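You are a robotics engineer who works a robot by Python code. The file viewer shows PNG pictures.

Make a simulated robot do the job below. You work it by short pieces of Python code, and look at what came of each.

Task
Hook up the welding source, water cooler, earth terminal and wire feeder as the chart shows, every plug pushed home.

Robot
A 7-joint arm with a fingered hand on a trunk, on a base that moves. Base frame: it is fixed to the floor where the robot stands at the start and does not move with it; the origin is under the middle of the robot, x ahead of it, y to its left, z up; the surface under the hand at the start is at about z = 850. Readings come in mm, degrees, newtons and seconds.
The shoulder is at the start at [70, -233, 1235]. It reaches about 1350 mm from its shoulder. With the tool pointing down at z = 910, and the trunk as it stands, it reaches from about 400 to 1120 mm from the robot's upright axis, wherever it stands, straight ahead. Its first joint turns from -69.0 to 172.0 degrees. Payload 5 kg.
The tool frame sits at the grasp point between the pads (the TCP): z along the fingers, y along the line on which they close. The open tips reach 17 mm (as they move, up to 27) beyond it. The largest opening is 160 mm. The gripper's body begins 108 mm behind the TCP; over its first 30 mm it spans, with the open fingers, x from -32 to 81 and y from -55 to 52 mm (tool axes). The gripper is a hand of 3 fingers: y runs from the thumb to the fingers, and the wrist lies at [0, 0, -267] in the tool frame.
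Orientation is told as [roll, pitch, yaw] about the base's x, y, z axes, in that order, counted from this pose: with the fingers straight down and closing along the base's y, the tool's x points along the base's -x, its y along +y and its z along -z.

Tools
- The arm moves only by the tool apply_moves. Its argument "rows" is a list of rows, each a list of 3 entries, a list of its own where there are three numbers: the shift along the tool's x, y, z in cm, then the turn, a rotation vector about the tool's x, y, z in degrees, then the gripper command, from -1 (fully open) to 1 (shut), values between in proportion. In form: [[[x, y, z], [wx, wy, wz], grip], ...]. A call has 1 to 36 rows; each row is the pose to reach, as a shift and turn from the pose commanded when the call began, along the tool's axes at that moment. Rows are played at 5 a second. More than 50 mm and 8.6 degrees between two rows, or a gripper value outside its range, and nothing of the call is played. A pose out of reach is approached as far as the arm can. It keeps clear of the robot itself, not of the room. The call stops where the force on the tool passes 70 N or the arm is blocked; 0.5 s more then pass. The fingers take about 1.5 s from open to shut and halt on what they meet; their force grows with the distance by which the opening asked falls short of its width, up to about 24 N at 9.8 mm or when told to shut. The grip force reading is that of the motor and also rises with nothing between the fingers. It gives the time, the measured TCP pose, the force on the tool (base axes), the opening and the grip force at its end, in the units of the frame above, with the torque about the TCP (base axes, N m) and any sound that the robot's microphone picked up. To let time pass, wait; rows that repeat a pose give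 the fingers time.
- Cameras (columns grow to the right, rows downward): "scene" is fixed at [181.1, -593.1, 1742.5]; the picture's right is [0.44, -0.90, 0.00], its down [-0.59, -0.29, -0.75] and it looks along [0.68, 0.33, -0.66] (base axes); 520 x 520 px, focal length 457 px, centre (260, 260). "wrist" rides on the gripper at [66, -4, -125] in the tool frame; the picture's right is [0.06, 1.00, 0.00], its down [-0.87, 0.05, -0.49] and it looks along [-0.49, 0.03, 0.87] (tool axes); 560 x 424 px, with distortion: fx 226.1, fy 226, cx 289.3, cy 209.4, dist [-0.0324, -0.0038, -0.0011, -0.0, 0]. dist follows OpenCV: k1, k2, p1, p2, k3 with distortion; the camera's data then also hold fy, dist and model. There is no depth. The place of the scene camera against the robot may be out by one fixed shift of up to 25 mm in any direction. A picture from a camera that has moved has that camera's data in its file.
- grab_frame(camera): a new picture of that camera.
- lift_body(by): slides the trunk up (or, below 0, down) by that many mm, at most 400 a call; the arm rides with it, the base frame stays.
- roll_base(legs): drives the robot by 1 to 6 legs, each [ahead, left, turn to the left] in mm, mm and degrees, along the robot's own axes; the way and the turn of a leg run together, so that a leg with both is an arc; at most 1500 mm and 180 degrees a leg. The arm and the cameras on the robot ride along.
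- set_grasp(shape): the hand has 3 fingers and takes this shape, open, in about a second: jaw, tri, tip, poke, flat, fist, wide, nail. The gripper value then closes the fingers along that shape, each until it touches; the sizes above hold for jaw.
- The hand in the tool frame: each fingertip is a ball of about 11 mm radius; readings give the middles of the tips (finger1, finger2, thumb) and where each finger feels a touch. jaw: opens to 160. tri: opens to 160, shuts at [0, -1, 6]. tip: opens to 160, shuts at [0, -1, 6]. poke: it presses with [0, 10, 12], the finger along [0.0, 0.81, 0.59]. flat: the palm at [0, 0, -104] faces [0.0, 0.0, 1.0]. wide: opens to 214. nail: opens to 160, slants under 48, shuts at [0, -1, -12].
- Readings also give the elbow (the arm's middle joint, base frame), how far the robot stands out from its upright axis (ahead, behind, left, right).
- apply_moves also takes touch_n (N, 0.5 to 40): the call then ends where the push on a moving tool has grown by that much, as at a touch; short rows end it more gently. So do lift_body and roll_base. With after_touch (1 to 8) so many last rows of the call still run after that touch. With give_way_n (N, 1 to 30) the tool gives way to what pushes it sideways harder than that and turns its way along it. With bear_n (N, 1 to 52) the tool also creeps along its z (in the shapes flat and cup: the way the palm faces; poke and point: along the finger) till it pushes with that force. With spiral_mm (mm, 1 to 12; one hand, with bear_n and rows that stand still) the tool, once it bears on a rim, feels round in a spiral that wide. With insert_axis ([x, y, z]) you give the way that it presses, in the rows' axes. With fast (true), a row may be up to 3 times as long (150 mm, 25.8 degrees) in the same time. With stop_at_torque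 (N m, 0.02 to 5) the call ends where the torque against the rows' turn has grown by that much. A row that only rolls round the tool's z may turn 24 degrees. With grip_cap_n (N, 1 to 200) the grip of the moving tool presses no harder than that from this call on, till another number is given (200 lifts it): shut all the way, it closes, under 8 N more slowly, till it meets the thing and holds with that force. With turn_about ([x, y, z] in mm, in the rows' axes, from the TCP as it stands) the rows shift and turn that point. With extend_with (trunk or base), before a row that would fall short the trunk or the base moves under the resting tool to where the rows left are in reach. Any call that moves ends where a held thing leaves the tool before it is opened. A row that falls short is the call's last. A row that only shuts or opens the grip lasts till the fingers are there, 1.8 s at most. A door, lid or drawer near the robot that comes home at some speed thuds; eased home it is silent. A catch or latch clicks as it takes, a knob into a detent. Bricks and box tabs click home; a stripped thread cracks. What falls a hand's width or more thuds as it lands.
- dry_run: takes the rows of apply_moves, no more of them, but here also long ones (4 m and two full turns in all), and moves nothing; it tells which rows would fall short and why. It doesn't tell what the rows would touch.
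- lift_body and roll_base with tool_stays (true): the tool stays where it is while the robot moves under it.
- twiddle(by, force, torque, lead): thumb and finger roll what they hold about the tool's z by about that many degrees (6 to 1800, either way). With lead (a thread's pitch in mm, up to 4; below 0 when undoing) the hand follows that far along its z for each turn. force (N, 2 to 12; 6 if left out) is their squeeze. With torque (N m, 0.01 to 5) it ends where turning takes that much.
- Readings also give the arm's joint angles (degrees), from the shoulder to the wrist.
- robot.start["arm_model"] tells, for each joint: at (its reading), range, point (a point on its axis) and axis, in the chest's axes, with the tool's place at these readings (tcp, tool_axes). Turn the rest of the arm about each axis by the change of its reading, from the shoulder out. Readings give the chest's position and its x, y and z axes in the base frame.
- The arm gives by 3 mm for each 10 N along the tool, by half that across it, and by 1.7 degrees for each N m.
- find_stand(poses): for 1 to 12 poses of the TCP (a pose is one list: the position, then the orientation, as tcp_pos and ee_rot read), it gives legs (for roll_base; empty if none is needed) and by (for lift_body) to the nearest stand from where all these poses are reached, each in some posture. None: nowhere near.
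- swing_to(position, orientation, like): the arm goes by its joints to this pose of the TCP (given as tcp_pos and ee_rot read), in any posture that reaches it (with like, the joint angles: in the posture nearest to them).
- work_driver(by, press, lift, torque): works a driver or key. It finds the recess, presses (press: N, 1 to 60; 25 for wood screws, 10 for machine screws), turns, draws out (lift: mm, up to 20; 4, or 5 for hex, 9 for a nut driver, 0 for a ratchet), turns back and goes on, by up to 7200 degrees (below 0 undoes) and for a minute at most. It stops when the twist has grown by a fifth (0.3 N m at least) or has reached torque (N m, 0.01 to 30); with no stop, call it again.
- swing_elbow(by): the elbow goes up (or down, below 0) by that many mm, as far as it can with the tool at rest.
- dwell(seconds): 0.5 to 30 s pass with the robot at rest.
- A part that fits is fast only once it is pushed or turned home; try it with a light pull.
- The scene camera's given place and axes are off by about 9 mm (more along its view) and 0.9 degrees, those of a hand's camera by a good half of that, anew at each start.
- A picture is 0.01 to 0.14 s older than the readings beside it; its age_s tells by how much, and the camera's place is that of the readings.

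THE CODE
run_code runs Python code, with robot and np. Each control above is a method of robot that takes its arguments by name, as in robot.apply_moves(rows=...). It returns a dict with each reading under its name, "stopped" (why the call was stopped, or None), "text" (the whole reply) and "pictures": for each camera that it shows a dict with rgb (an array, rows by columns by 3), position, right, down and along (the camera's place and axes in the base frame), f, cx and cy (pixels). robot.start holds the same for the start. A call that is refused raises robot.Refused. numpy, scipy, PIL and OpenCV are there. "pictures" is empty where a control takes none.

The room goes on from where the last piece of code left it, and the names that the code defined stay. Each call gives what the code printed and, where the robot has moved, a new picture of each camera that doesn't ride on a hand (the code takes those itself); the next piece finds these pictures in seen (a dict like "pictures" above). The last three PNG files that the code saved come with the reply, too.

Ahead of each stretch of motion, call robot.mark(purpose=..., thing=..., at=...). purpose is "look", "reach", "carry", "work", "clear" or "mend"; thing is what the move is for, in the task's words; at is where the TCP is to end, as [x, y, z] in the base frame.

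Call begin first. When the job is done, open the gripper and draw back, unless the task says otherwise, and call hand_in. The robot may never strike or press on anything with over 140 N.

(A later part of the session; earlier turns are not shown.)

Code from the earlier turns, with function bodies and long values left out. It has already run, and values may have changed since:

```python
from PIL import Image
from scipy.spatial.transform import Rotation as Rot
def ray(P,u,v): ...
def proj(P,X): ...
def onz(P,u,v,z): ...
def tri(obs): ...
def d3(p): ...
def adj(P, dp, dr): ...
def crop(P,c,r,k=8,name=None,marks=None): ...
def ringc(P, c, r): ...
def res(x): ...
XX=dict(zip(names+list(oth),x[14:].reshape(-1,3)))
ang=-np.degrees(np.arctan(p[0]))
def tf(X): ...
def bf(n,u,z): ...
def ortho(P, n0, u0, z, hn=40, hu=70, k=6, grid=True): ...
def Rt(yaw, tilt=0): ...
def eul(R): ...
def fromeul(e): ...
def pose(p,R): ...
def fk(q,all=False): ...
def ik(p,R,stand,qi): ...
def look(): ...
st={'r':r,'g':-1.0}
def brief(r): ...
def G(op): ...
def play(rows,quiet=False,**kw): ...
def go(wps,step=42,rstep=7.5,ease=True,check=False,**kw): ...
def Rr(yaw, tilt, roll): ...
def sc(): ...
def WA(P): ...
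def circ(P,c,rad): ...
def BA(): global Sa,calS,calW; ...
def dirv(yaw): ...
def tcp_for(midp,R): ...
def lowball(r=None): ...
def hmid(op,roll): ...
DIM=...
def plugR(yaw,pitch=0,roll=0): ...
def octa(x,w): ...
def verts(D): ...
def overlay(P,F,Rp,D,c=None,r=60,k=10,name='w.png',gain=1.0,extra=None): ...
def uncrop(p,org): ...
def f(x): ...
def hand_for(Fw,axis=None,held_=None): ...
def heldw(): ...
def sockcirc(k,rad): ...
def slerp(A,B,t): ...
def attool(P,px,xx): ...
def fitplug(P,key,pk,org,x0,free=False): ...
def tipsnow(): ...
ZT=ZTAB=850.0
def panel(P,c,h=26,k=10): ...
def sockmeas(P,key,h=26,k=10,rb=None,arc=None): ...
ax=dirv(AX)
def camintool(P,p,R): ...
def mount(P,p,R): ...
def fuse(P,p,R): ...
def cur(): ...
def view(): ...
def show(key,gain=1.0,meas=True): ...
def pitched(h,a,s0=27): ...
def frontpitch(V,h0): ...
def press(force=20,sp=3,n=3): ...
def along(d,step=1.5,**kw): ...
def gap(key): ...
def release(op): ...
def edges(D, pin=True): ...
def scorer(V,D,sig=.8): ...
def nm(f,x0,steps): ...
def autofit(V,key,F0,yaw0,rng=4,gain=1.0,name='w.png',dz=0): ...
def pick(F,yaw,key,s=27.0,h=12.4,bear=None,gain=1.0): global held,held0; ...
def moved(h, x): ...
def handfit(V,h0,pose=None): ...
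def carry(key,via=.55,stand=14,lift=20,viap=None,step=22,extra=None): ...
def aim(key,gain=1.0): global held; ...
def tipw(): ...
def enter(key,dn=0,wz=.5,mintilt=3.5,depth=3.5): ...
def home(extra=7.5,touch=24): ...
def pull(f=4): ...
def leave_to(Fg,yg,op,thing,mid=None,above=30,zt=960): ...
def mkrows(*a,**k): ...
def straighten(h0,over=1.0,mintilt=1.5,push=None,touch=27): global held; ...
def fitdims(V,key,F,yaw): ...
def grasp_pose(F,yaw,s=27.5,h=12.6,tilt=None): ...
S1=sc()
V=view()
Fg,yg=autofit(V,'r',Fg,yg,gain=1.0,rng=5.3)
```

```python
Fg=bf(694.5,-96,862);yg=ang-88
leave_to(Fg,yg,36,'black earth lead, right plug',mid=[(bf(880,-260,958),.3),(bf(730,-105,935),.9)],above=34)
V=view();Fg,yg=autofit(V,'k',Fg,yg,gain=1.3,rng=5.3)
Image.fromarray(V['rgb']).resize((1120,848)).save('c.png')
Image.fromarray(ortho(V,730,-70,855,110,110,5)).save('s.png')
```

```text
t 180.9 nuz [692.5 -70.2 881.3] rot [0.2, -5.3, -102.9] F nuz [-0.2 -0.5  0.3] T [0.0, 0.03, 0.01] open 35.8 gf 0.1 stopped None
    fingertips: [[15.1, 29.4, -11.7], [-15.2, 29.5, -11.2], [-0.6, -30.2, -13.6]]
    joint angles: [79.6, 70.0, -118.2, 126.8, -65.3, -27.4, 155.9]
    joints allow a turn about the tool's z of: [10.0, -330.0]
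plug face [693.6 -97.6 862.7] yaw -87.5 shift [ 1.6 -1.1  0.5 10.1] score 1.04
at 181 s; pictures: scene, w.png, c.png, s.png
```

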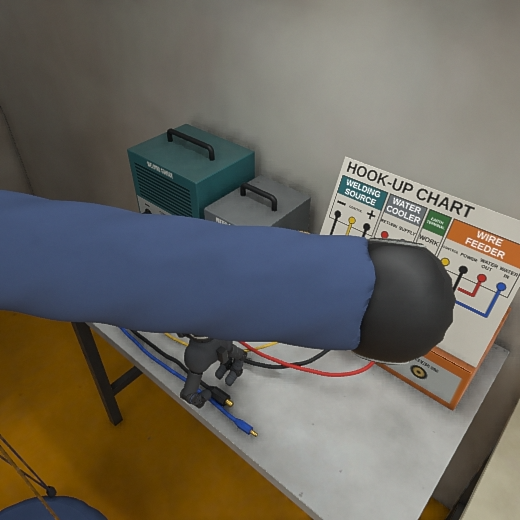

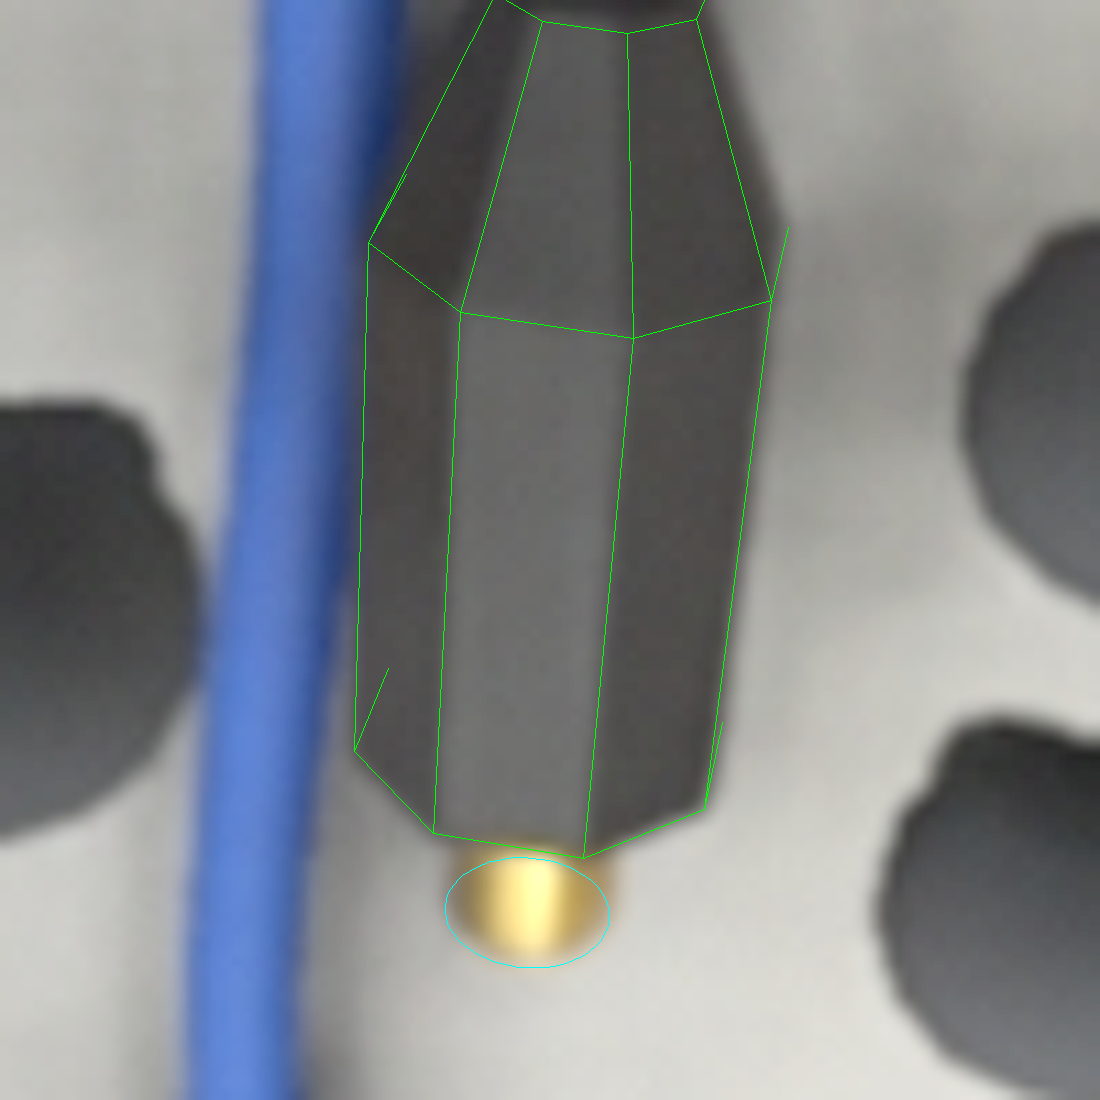

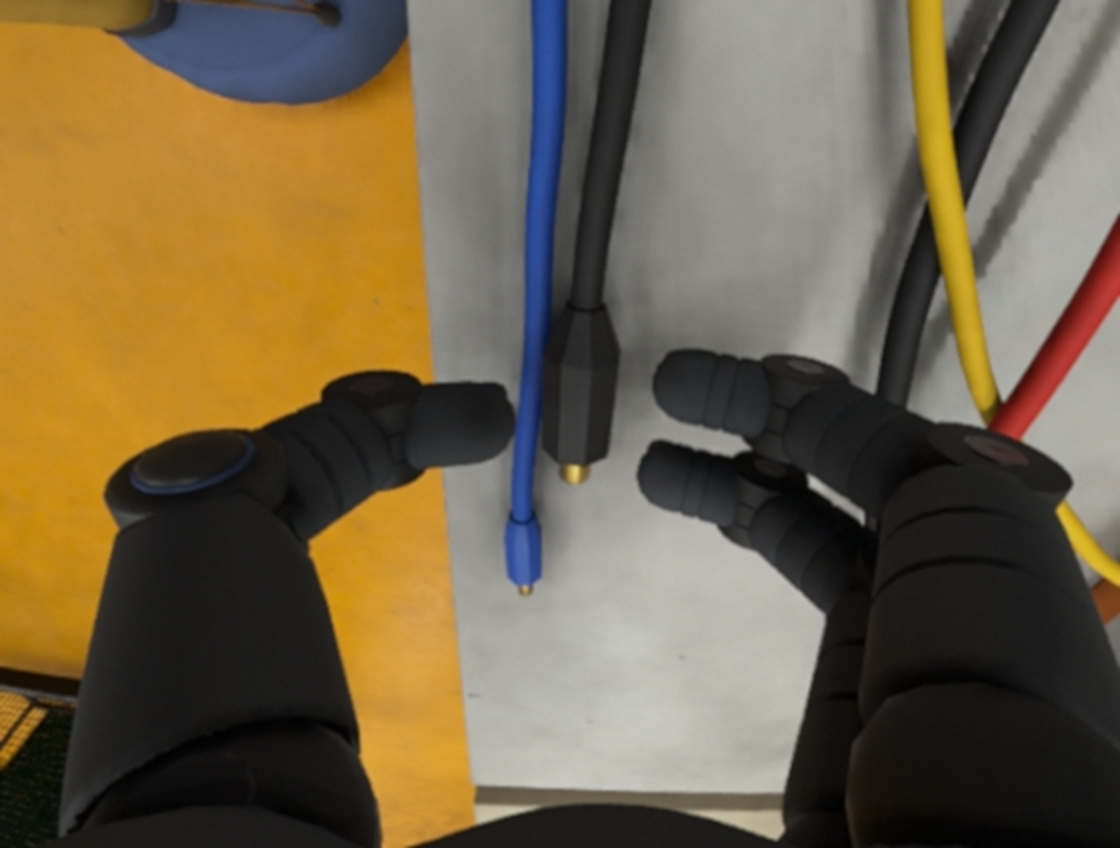

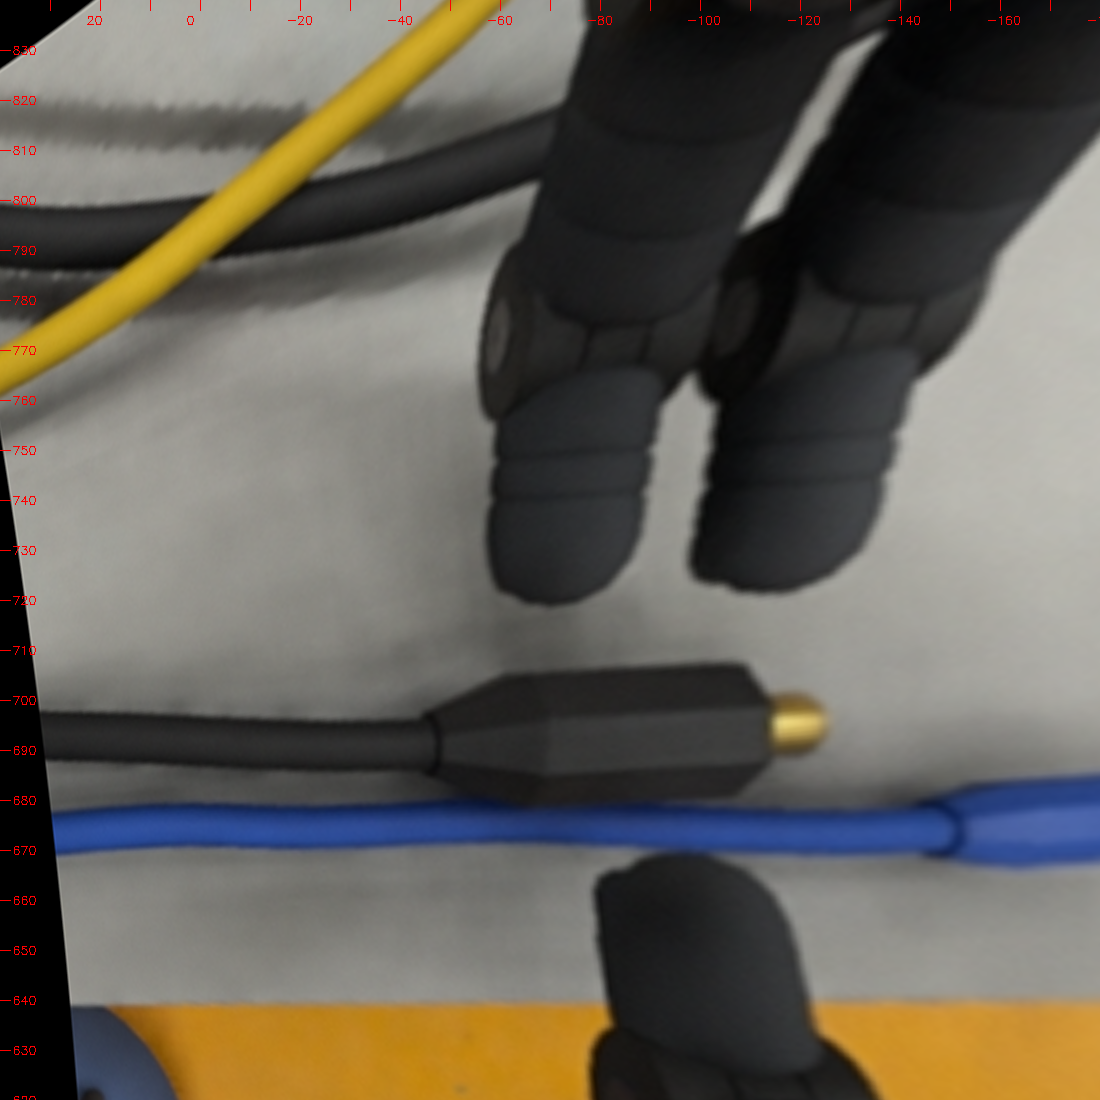

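```python
d=dirv(yg);l=dirv(yg+90);m=Fg-d*27;m[2]=ZT
def rp(side,h,yaw,roll):
    R=Rr(yaw,5,roll);return m+l*side+[0,0,h]-R@[0,0,-12.0],R
wp=[rp(4,30,yg,-2),rp(5,19.2,yg,-2),rp(17,19.0,yg+1,-2),rp(35,13.2,yg+3,-1)]
go(wp,step=7,rstep=3);print(lowball())
V=view();Fg2,yg2=autofit(V,'k',Fg+l*30,yg+3,gain=1.3,rng=5.3)
p,R=cur();print('in hand',R.T@(Fg2-p));Image.fromarray(V['rgb']).resize((1120,848)).save('c.png')
```

```text
t 183.3 nuz [726.6 -67.4 853.9] rot [-1.6, -4.9, -99.5] F nuz [-3.9 -0.8  8.5] T [0.12, 0.21, 0.02] open 37.5 gf 0.0 stopped None
    fingertips: [[15.1, 29.4, -11.7], [-15.2, 29.5, -11.2], [-0.3, -31.0, -14.2]]
    touch: [-, -, [-0.1, -18.7, -12.6]]
    joint angles: [78.1, 67.4, -118.1, 120.0, -62.3, -24.1, 148.3]
    joints allow a turn about the tool's z of: [20.0, -320.0]
[[754.6 -48.6 863.4]
 [757.7 -78.7 865.5]
 [696.1 -69.4 868.9]]
plug face [724.3 -91.9 862.2] yaw -80.2 shift [-4.2 -0.4  4.3  1.7] score 1.12
in hand [-24.   -4.4  -6.3]
at 183 s; pictures: scene, w.png, c.png
```

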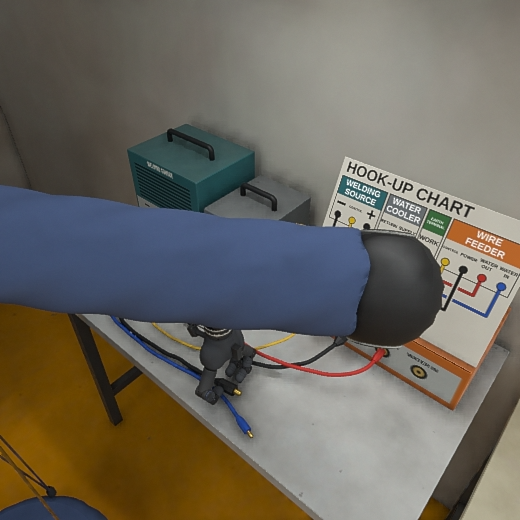

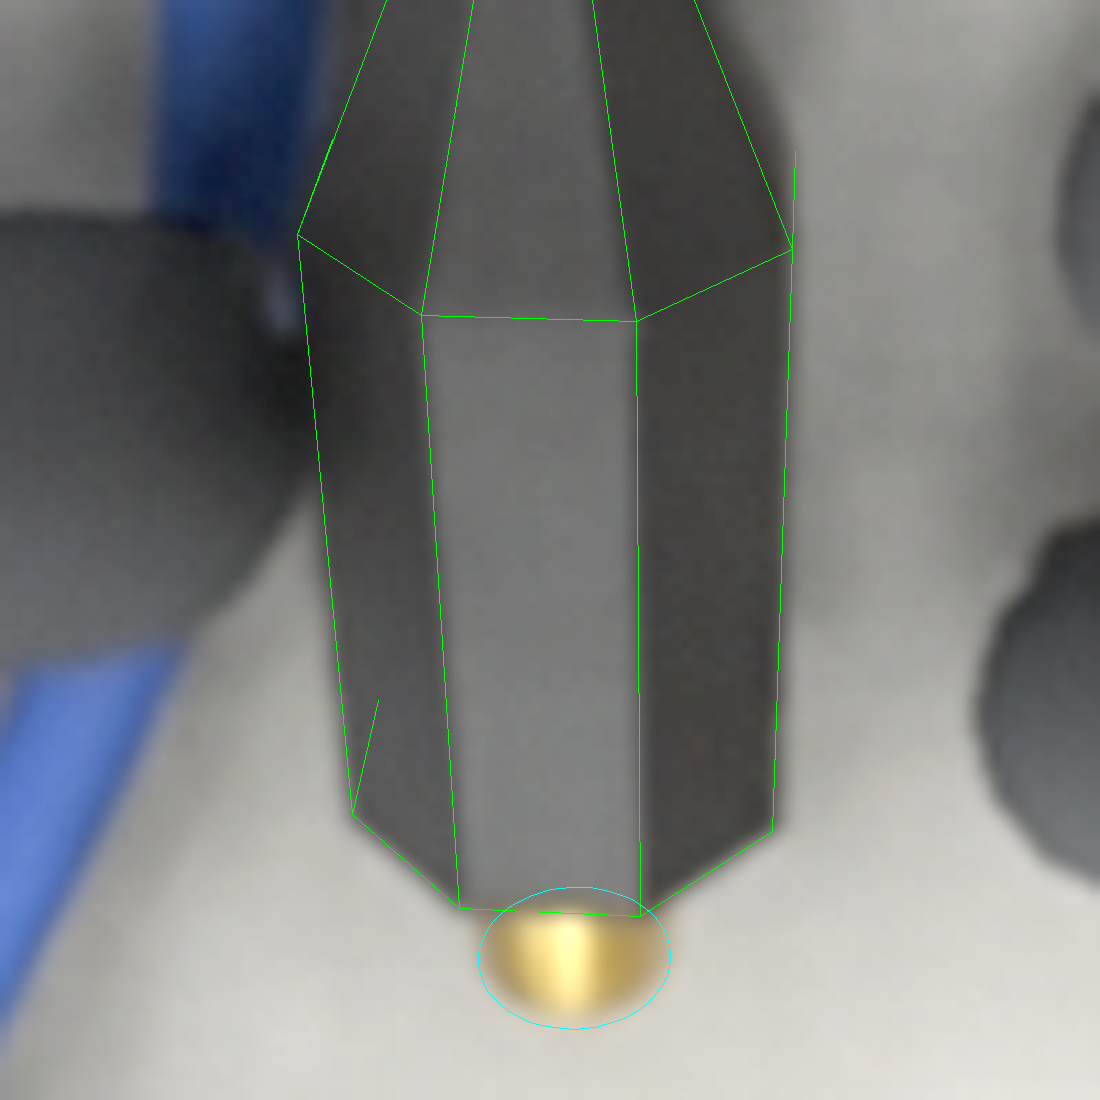

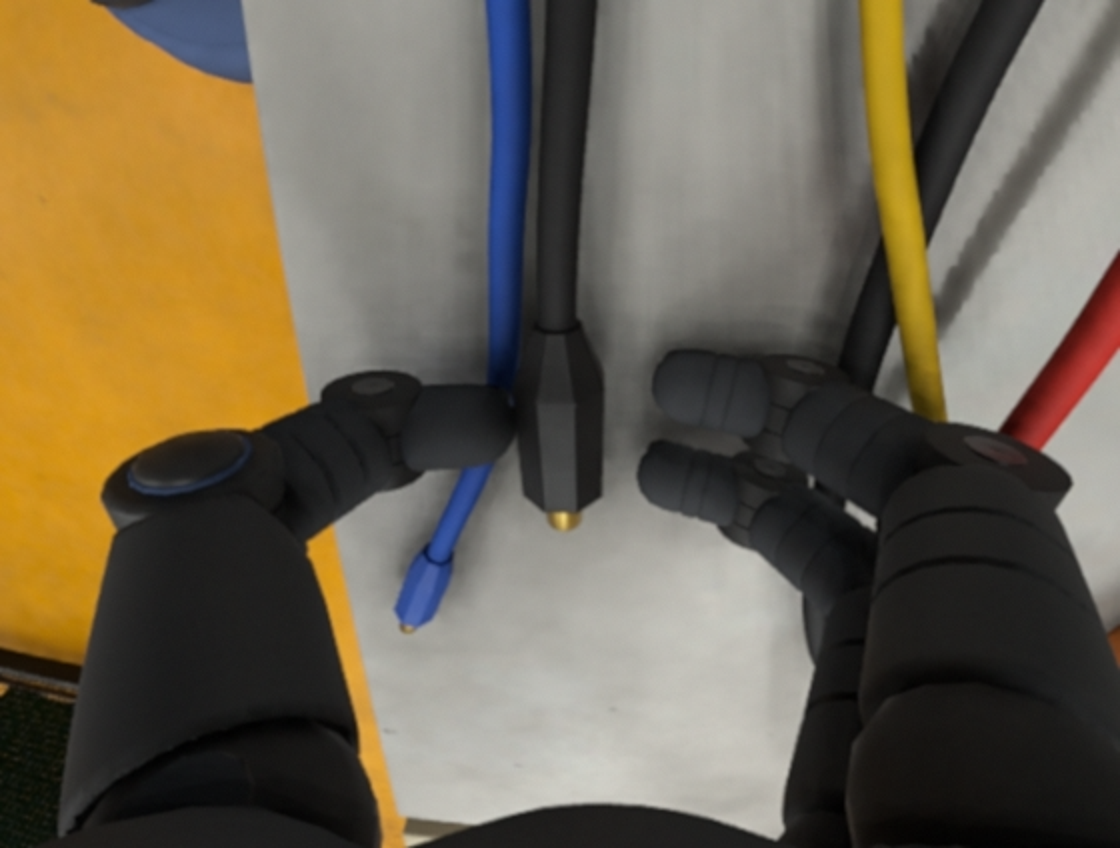

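```python
robot.mark(purpose='mend',thing='black earth lead, right plug',at=bf(752,-60,851).round().tolist())
p,R=cur();d=dirv(ang-79);l=dirv(ang+11)
Rn=Rr(ang-78,5,-2);R1=slerp(R,Rn,.5)
# rows count from the commanded pose, 2.7 mm under the present one
wp=[(p+[0,0,9.3]-d*3.5-l*1,R),(p+[0,0,9.0]-d*4.5+l*22,R1),(p+[0,0,-.2]-d*4.5+l*30,Rn,G(31))]
go(wp,step=6,rstep=3);print(lowball())
V=view();Fg2,yg2=autofit(V,'k',Fg2+l*27,ang-76,gain=1.3,rng=6.7)
p,R=cur();print('in hand',R.T@(Fg2-p));Image.fromarray(V['rgb']).resize((1120,848)).save('c.png')
```

```text
t 186.0 nuz [755.5 -59.7 852.2] rot [-1.9, -4.9, -92.9] F nuz [-3.5 -0.8 -0.1] T [0.02, -0.08, -0.03] open 30.3 gf 0.0 stopped None
    fingertips: [[15.3, 24.7, -12.7], [-15.1, 25.3, -12.0], [-0.6, -28.3, -14.1]]
    touch: [-, -, [1.5, -15.6, -13.7]]
    joint angles: [78.3, 65.1, -116.9, 117.0, -63.1, -22.7, 141.6]
    joints allow a turn about the tool's z of: [30.0, -310.0]
[[776.6 -38.5 862.7]
 [783.6 -68.1 864.6]
 [728.2 -64.9 867.2]]
plug face [758.3 -81.  862.3] yaw -73.3 shift [-3.7  7.8  2.7  3.3] score 1.1
in hand [-23.  -2.  -8.]
at 186 s; pictures: scene, w.png, c.png
```

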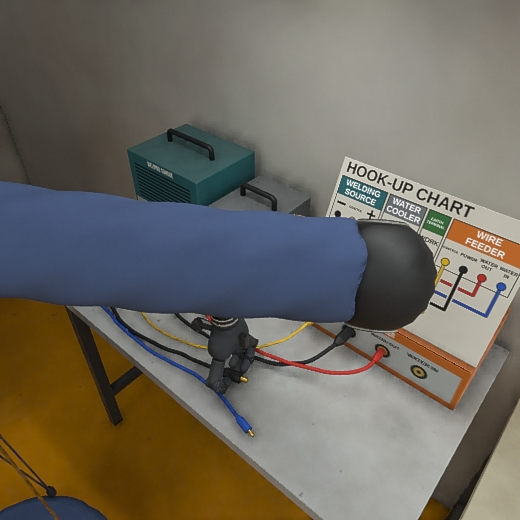

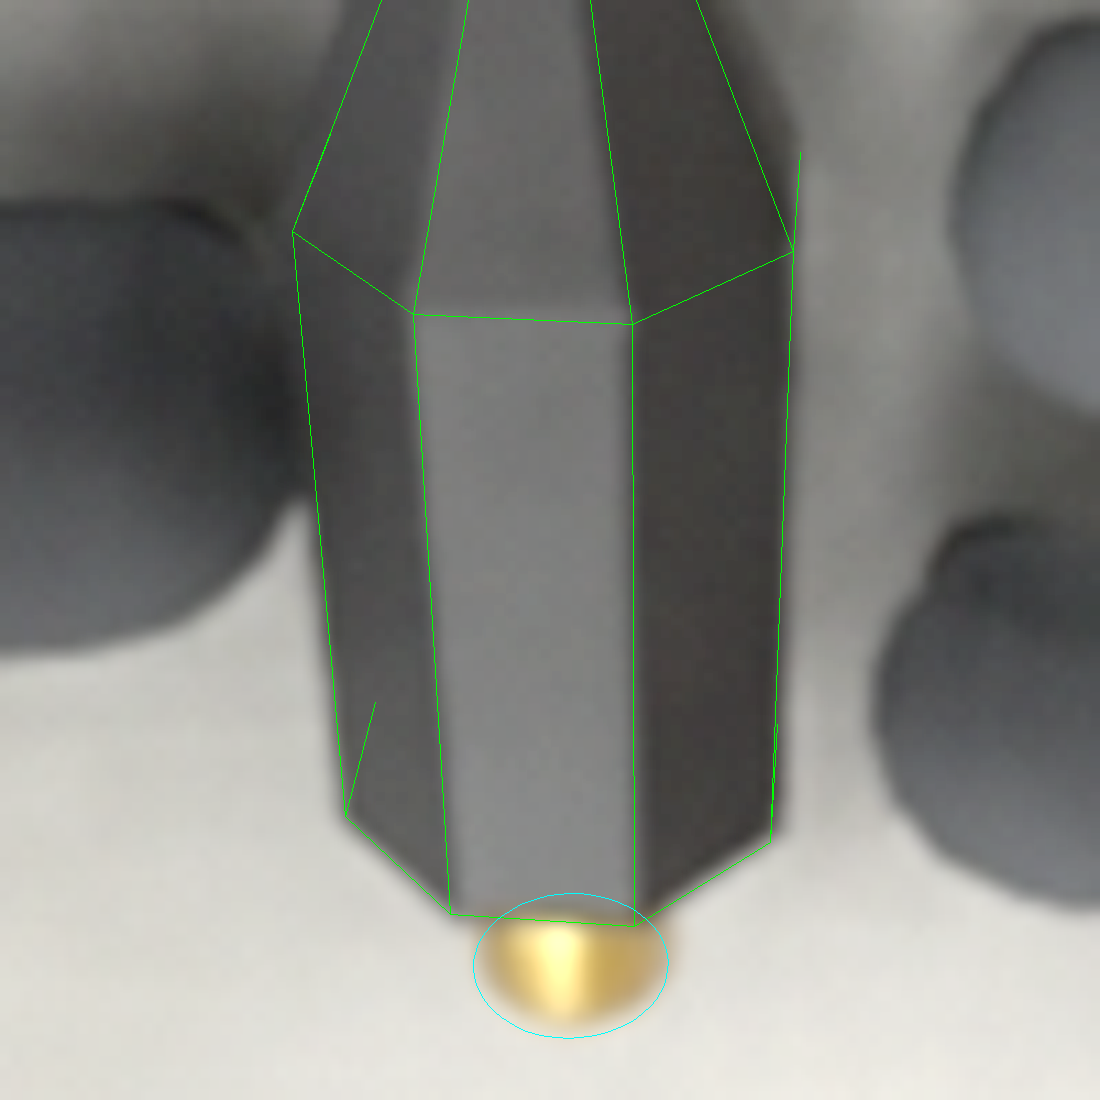

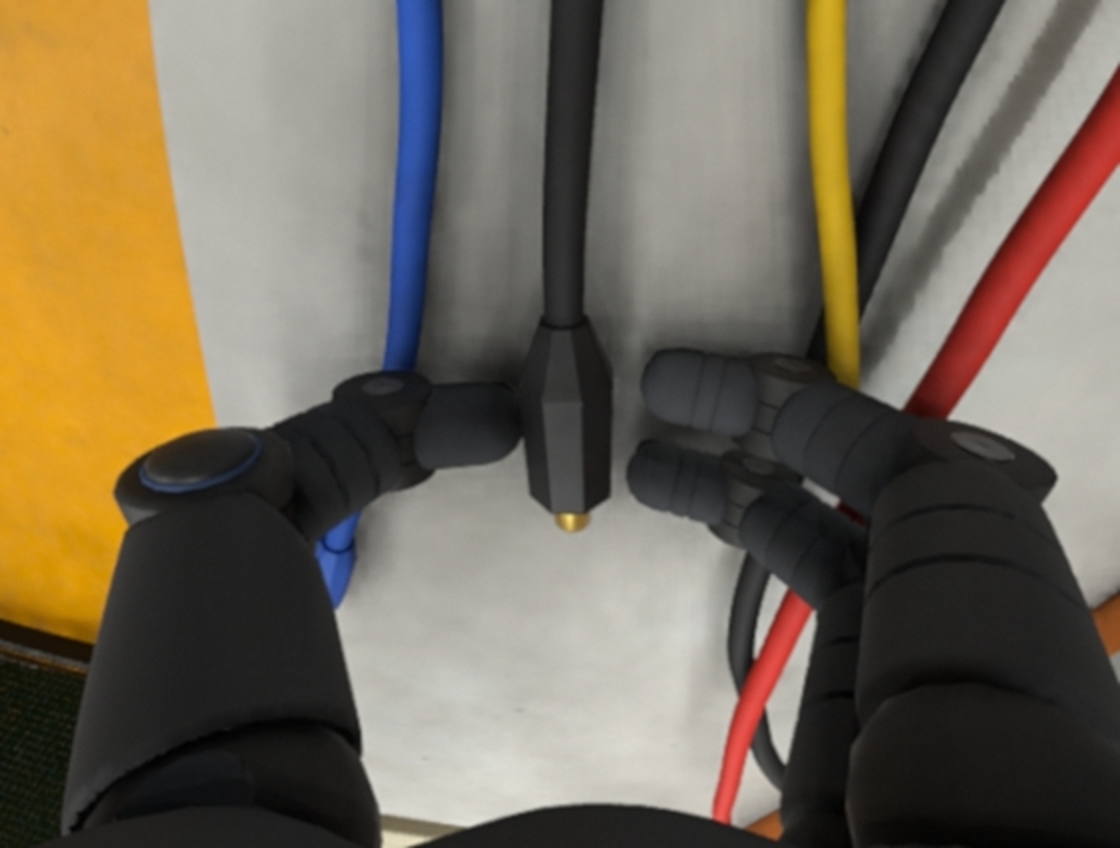

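```python
p,R=cur();thb=p+R@[-.5,-28.3,-13.8];yn=-73.3+ang+2.5;Rn=Rr(yn,5,0)
pn=thb-dirv(yn)*1.5-Rn@[-.5,-28.3,-13.8];pn[2]=850.8
rows=mkrows([(pn,Rn)],step=3,rstep=3,ease=False);play(rows+[[rows[-1][0],rows[-1][1],1.0]]*3);print(lowball())
V=view();F2,y2=autofit(V,'k',Fg2,ang-73,rng=4,gain=1.5);p,R=cur()
held0={'F':R.T@(F2-p),'R':R.T@st['Rp'],'D':DIM['k']};held=dict(held0);print('in hand',held0['F'],held0['R'][:,0]*57.3)
print('s of tips',(held0['F']-np.array(st['r']['fingertips']))@held0['R'][:,0])
```

```text
t 188.4 nuz [754.9 -55.1 851.9] rot [0.2, -5.0, -86.3] F nuz [-0.8 -1.8  0.2] T [-0.05, -0.08, -0.1] open 17.3 gf 23.9 stopped None
    mean force: [-0.7, -1.15, 1.34]
    fingertips: [[14.7, 16.8, -11.0], [-15.6, 16.1, -11.6], [0.2, -24.4, -14.2]]
    touch: [[12.8, 9.1, -11.3], [-15.0, 8.6, -11.3], [0.0, -17.0, -14.2]]
    joint angles: [77.8, 65.6, -117.1, 118.5, -61.3, -25.9, 134.9]
    joints allow a turn about the tool's z of: [40.0, -310.0]
[[765.7 -34.9 861.6]
 [774.8 -63.7 864.9]
 [731.3 -61.6 865.9]]
plug face [758.7 -81.2 862.5] yaw -74.0 shift [ 0.3  0.6 -1.   6. ] score 1.0
in hand [-27.2  -5.1  -8.5] [-57.   -2.9   5. ]
s of tips [43.1 12.9 26.8]
at 188 s; pictures: scene, w.png
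```

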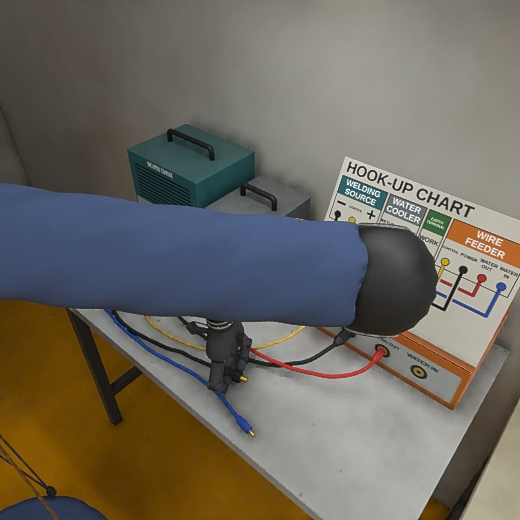

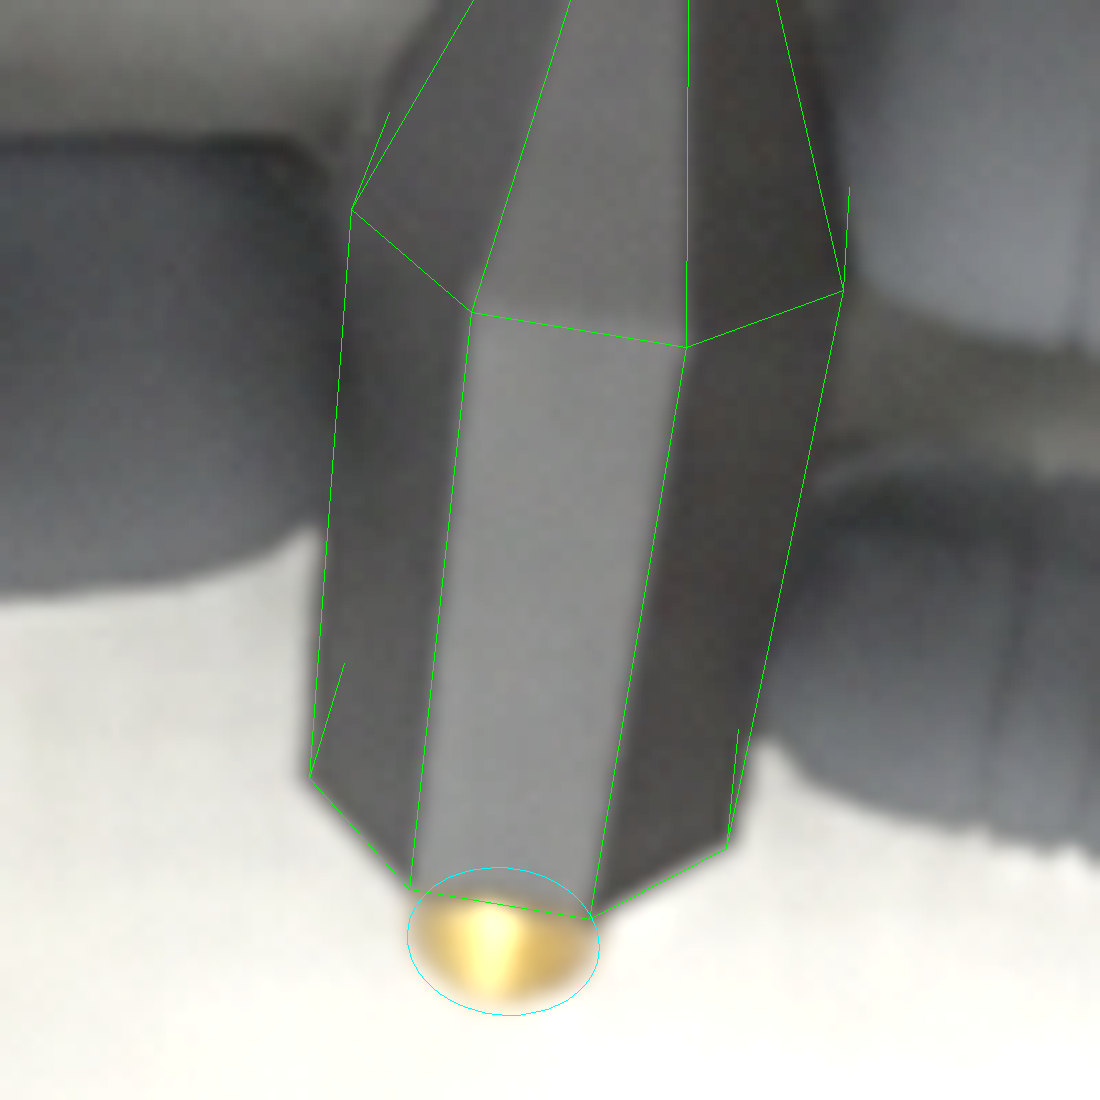

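```python
st['thing']='black earth lead, plug for the earth terminal WORK socket'
held=moved(held0,[1.5,0,-.8,-5,0,.3])
p,R=cur();pe,Re=hand_for(XX['work']-ax*(16+14))
robot.mark(purpose='carry',thing=st['thing'],at=hand_for(XX['work'])[0].round().tolist())
go([(p+bf(0,0,26),R,1.0),(bf(800,-48,918),slerp(R,Re,.25)),(bf(885,-12,920),slerp(R,Re,.72)),(pe,Re)],step=22,rstep=7)
aim('work',gain=1.6)
S1=sc();Image.fromarray(ortho(S1,830,50,858,220,620,1)).save('s.png')
```

```text
t 192.6 nuz [943.7  19.8 895.4] rot [-0.1, -3.4, -6.5] F nuz [ 0.1  0.9 -0.6] T [-0.04, -0.04, -0.25] open 16.6 gf 23.9 stopped None
    fingertips: [[14.2, 17.6, -10.9], [-15.6, 16.1, -11.6], [-0.2, -24.2, -13.9]]
    touch: [[12.4, 9.2, -10.7], [-14.3, 7.4, -12.8], [-1.1, -14.7, -14.2]]
    joint angles: [86.7, 55.2, -117.0, 101.4, -59.0, -10.5, 50.3]
    joints allow a turn about the tool's z of: [120.0, -230.0]
pitch,slide,side,yaw,roll,lift [ 3.4 -0.7  0.2 -3.4 -4.6  0.5] 0.94
work du,dz -1.06 0.02 r 12.74 43
tip to socket (map) [15.3 -3.6  1.8] (picture) [15.3 -4.6  1.8] axis [57.2  2.   1.8]
at 193 s; pictures: scene, w.png, s.png
```

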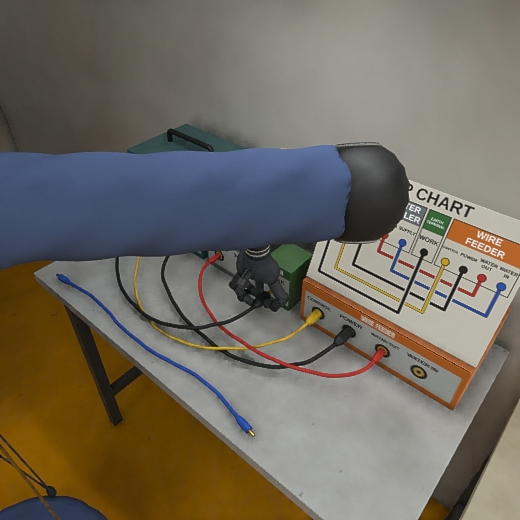

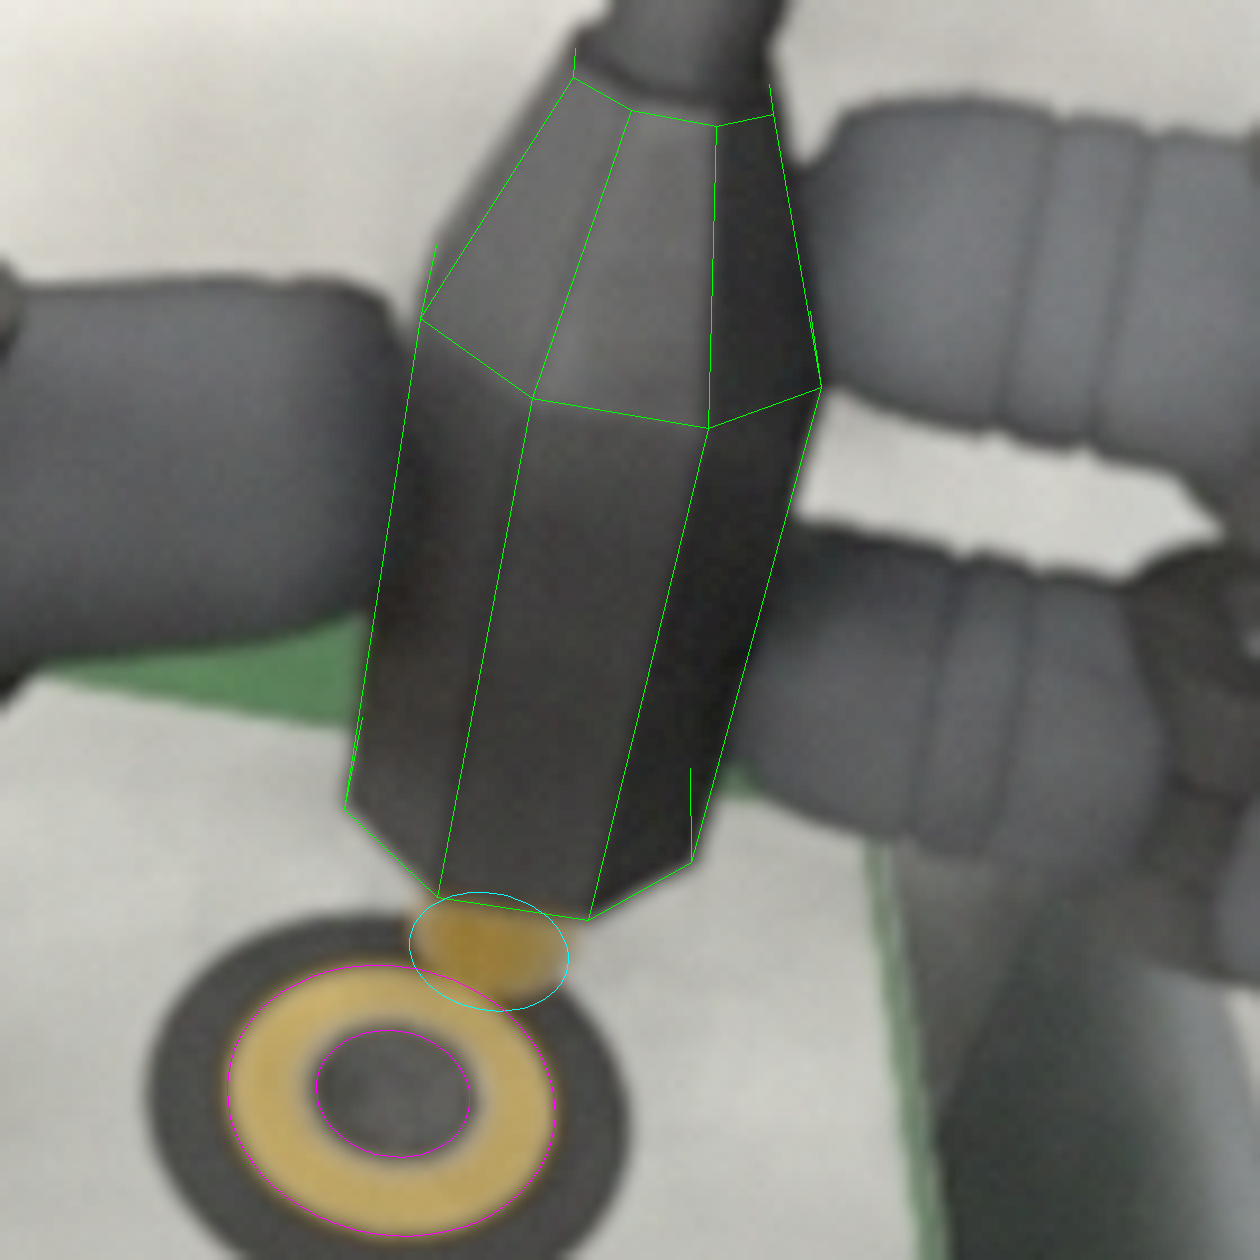

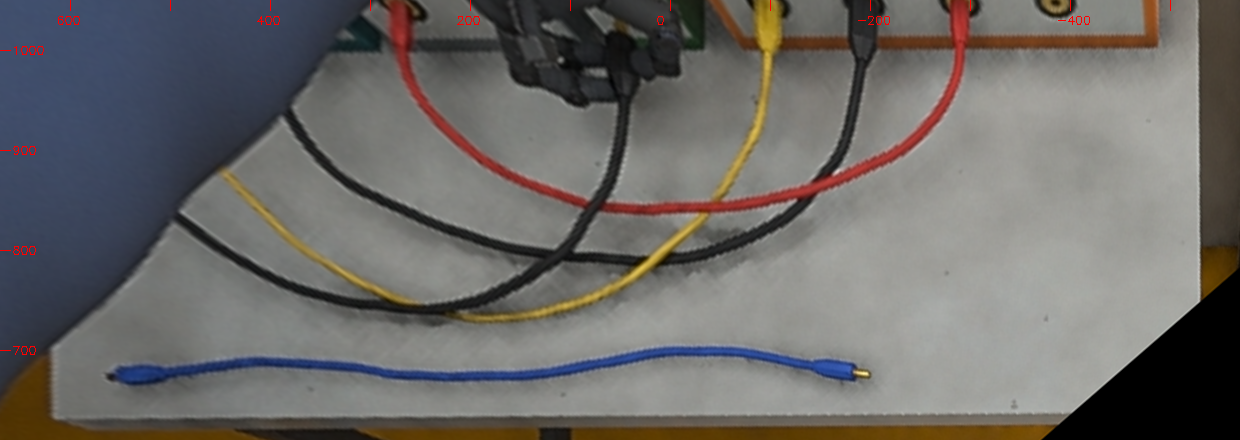

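```python
aim('work',gain=1.6)
keep=held;tipT=held['F']+held['R'][:,0]*16
hb=moved(held,[0,0,0,-1.2,0,0]);hb['F']=tipT-hb['R'][:,0]*16;held=hb
ok=enter('work',dn=0,wz=.3,mintilt=1.5)
if ok:
    p,R=cur();d_=(tipw()-st['c'])@ax;dR=Rot.from_euler('z',1.8,degrees=True).as_matrix();piv=tipw()-ax*4
    r=go([(piv+dR@(p-piv)+ax*(16-d_+9),dR@R)],step=2.5,ease=False,touch_n=32)
    print('face gap',16-(tipw()-st['c'])@ax);V=view()
    a=crop(V,(280,232),70,9);Image.fromarray((255*np.clip(a/255*2,0,1)**.8).astype(np.uint8)).save('w.png')
```

```text
pitch,slide,side,yaw,roll,lift [ 4.6 -1.1  0.2 -3.1 -6.1  0.5] 0.94
work du,dz -1.06 -0.01 r 12.75 43
tip to socket (map) [15.7 -3.7  1. ] (picture) [15.7 -4.8  1. ] axis [57.2  2.3  3. ]
t 194.3 nuz [961.  16. 900.] rot [0.3, -1.6, -7.4] F nuz [-2.7  2.2 -2.6] T [-0.05, -0.05, -0.18] open 16.4 gf 23.9 stopped None
    fingertips: [[14.2, 17.6, -10.9], [-15.6, 16.1, -11.6], [-0.2, -24.2, -13.9]]
    touch: [[13.0, 10.1, -10.3], [-14.6, 9.0, -12.4], [-0.2, -15.0, -14.0]]
    joint angles: [87.4, 54.0, -117.2, 97.8, -59.8, -6.7, 49.5]
    joints allow a turn about the tool's z of: [130.0, -230.0]
tip depth [2.  0.3 1.5]
t 196.5 nuz [976.7  15.9 897.1] rot [0.1, -1.7, -5.6] F nuz [-24.2   6.    0.1] T [-0.12, -0.35, -0.18] open 16.2 gf 23.6 stopped None
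    fingertips: [[15.0, 20.5, -10.1], [-15.4, 16.9, -11.2], [-1.0, -21.8, -14.4]]
    touch: [[13.8, 13.2, -9.9], [-14.2, 8.6, -11.9], [-1.5, -14.3, -13.3]]
    joint angles: [87.1, 52.9, -117.0, 95.0, -59.7, -5.6, 46.4]
    joints allow a turn about the tool's z of: [130.0, -220.0]
    heard: snap
face gap -1.7192394053797955
at 197 s; pictures: scene, w.png
```

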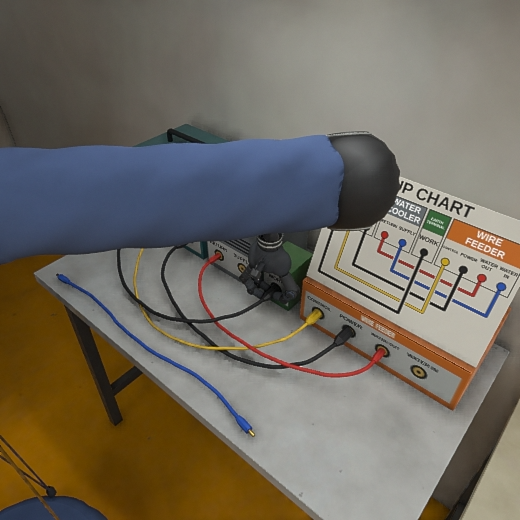

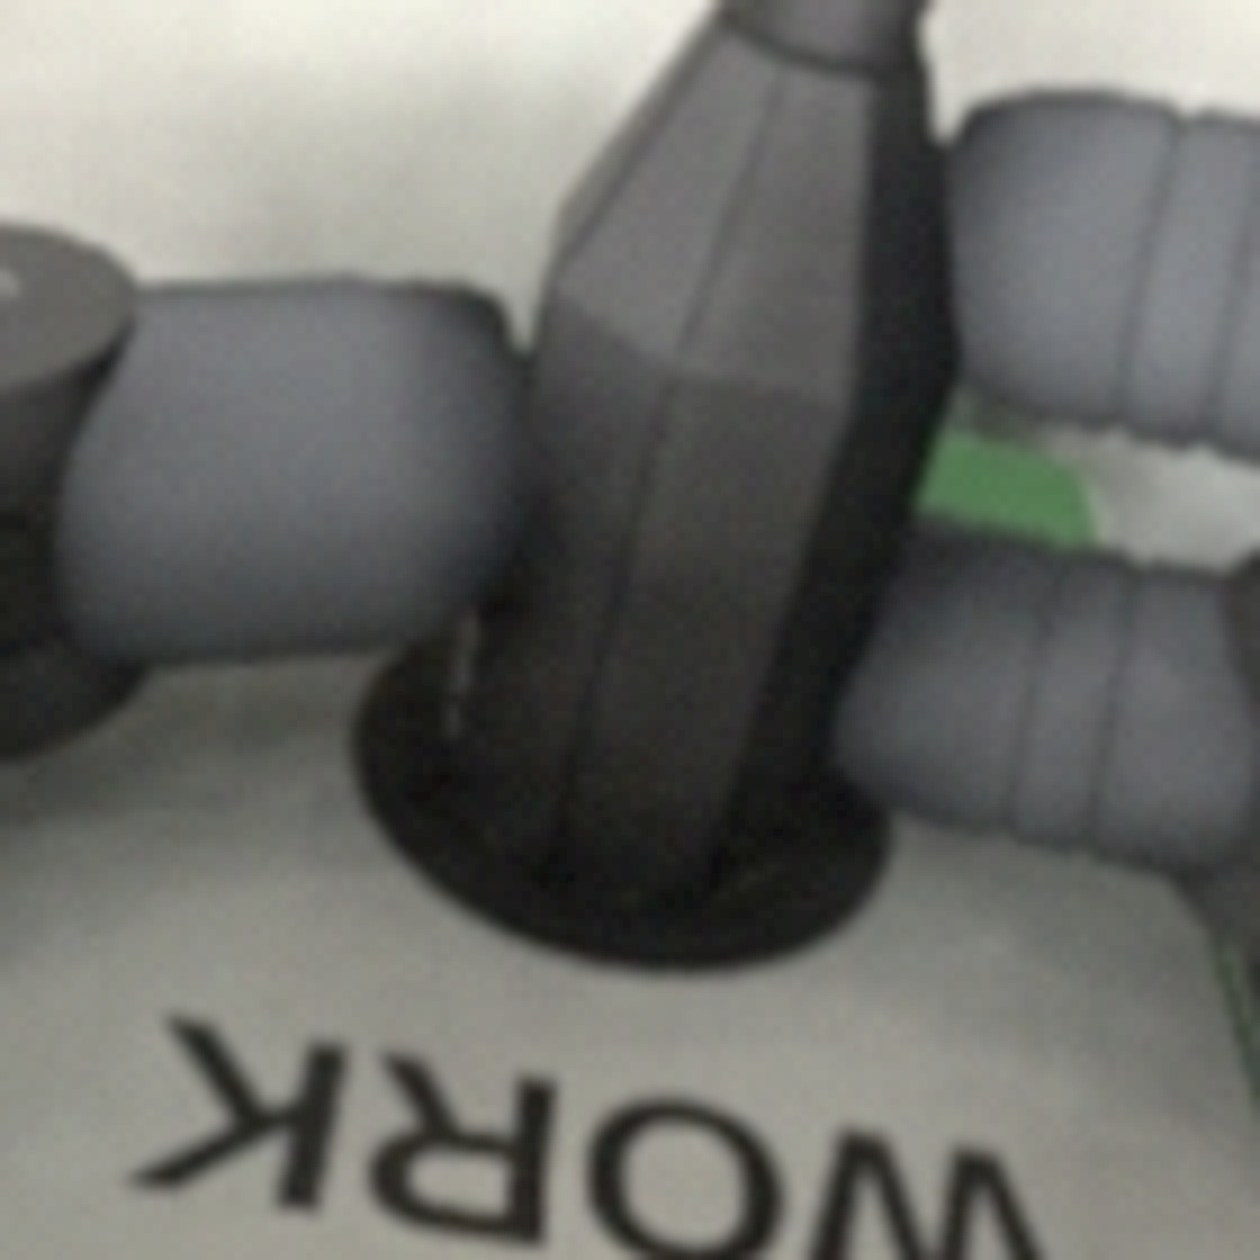

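```python
print(st.keys())
r=pull(5)
print(cur())
```

```text
dict_keys(['r', 'g', 'org', 'ztsig', 'pose', 'pose_for', 'V', 'c', 'Rp', 'thing', 'roll'])
t 197.7 nuz [975.6  15.5 898.7] rot [0.2, -1.7, -5.8] F nuz [ 5.2  4.  -6. ] T [-0.02, 0.06, -0.14] open 16.0 gf 24.4 stopped None
    fingertips: [[15.0, 20.5, -10.1], [-15.4, 16.9, -11.2], [0.0, -23.1, -14.5]]
    touch: [[13.3, 11.9, -9.4], [-12.9, 9.0, -10.3], [-0.5, -13.6, -14.0]]
    joint angles: [87.2, 53.4, -116.8, 95.9, -59.9, -6.1, 46.9]
    joints allow a turn about the tool's z of: [130.0, -220.0]
(array([ 946.6, -238.5,  898.4]), array([[-1. ,  0.1,  0. ],
       [ 0.1,  1. ,  0. ],
       [-0. ,  0. , -1. ]]))
at 198 s; pictures: scene, c.png
```

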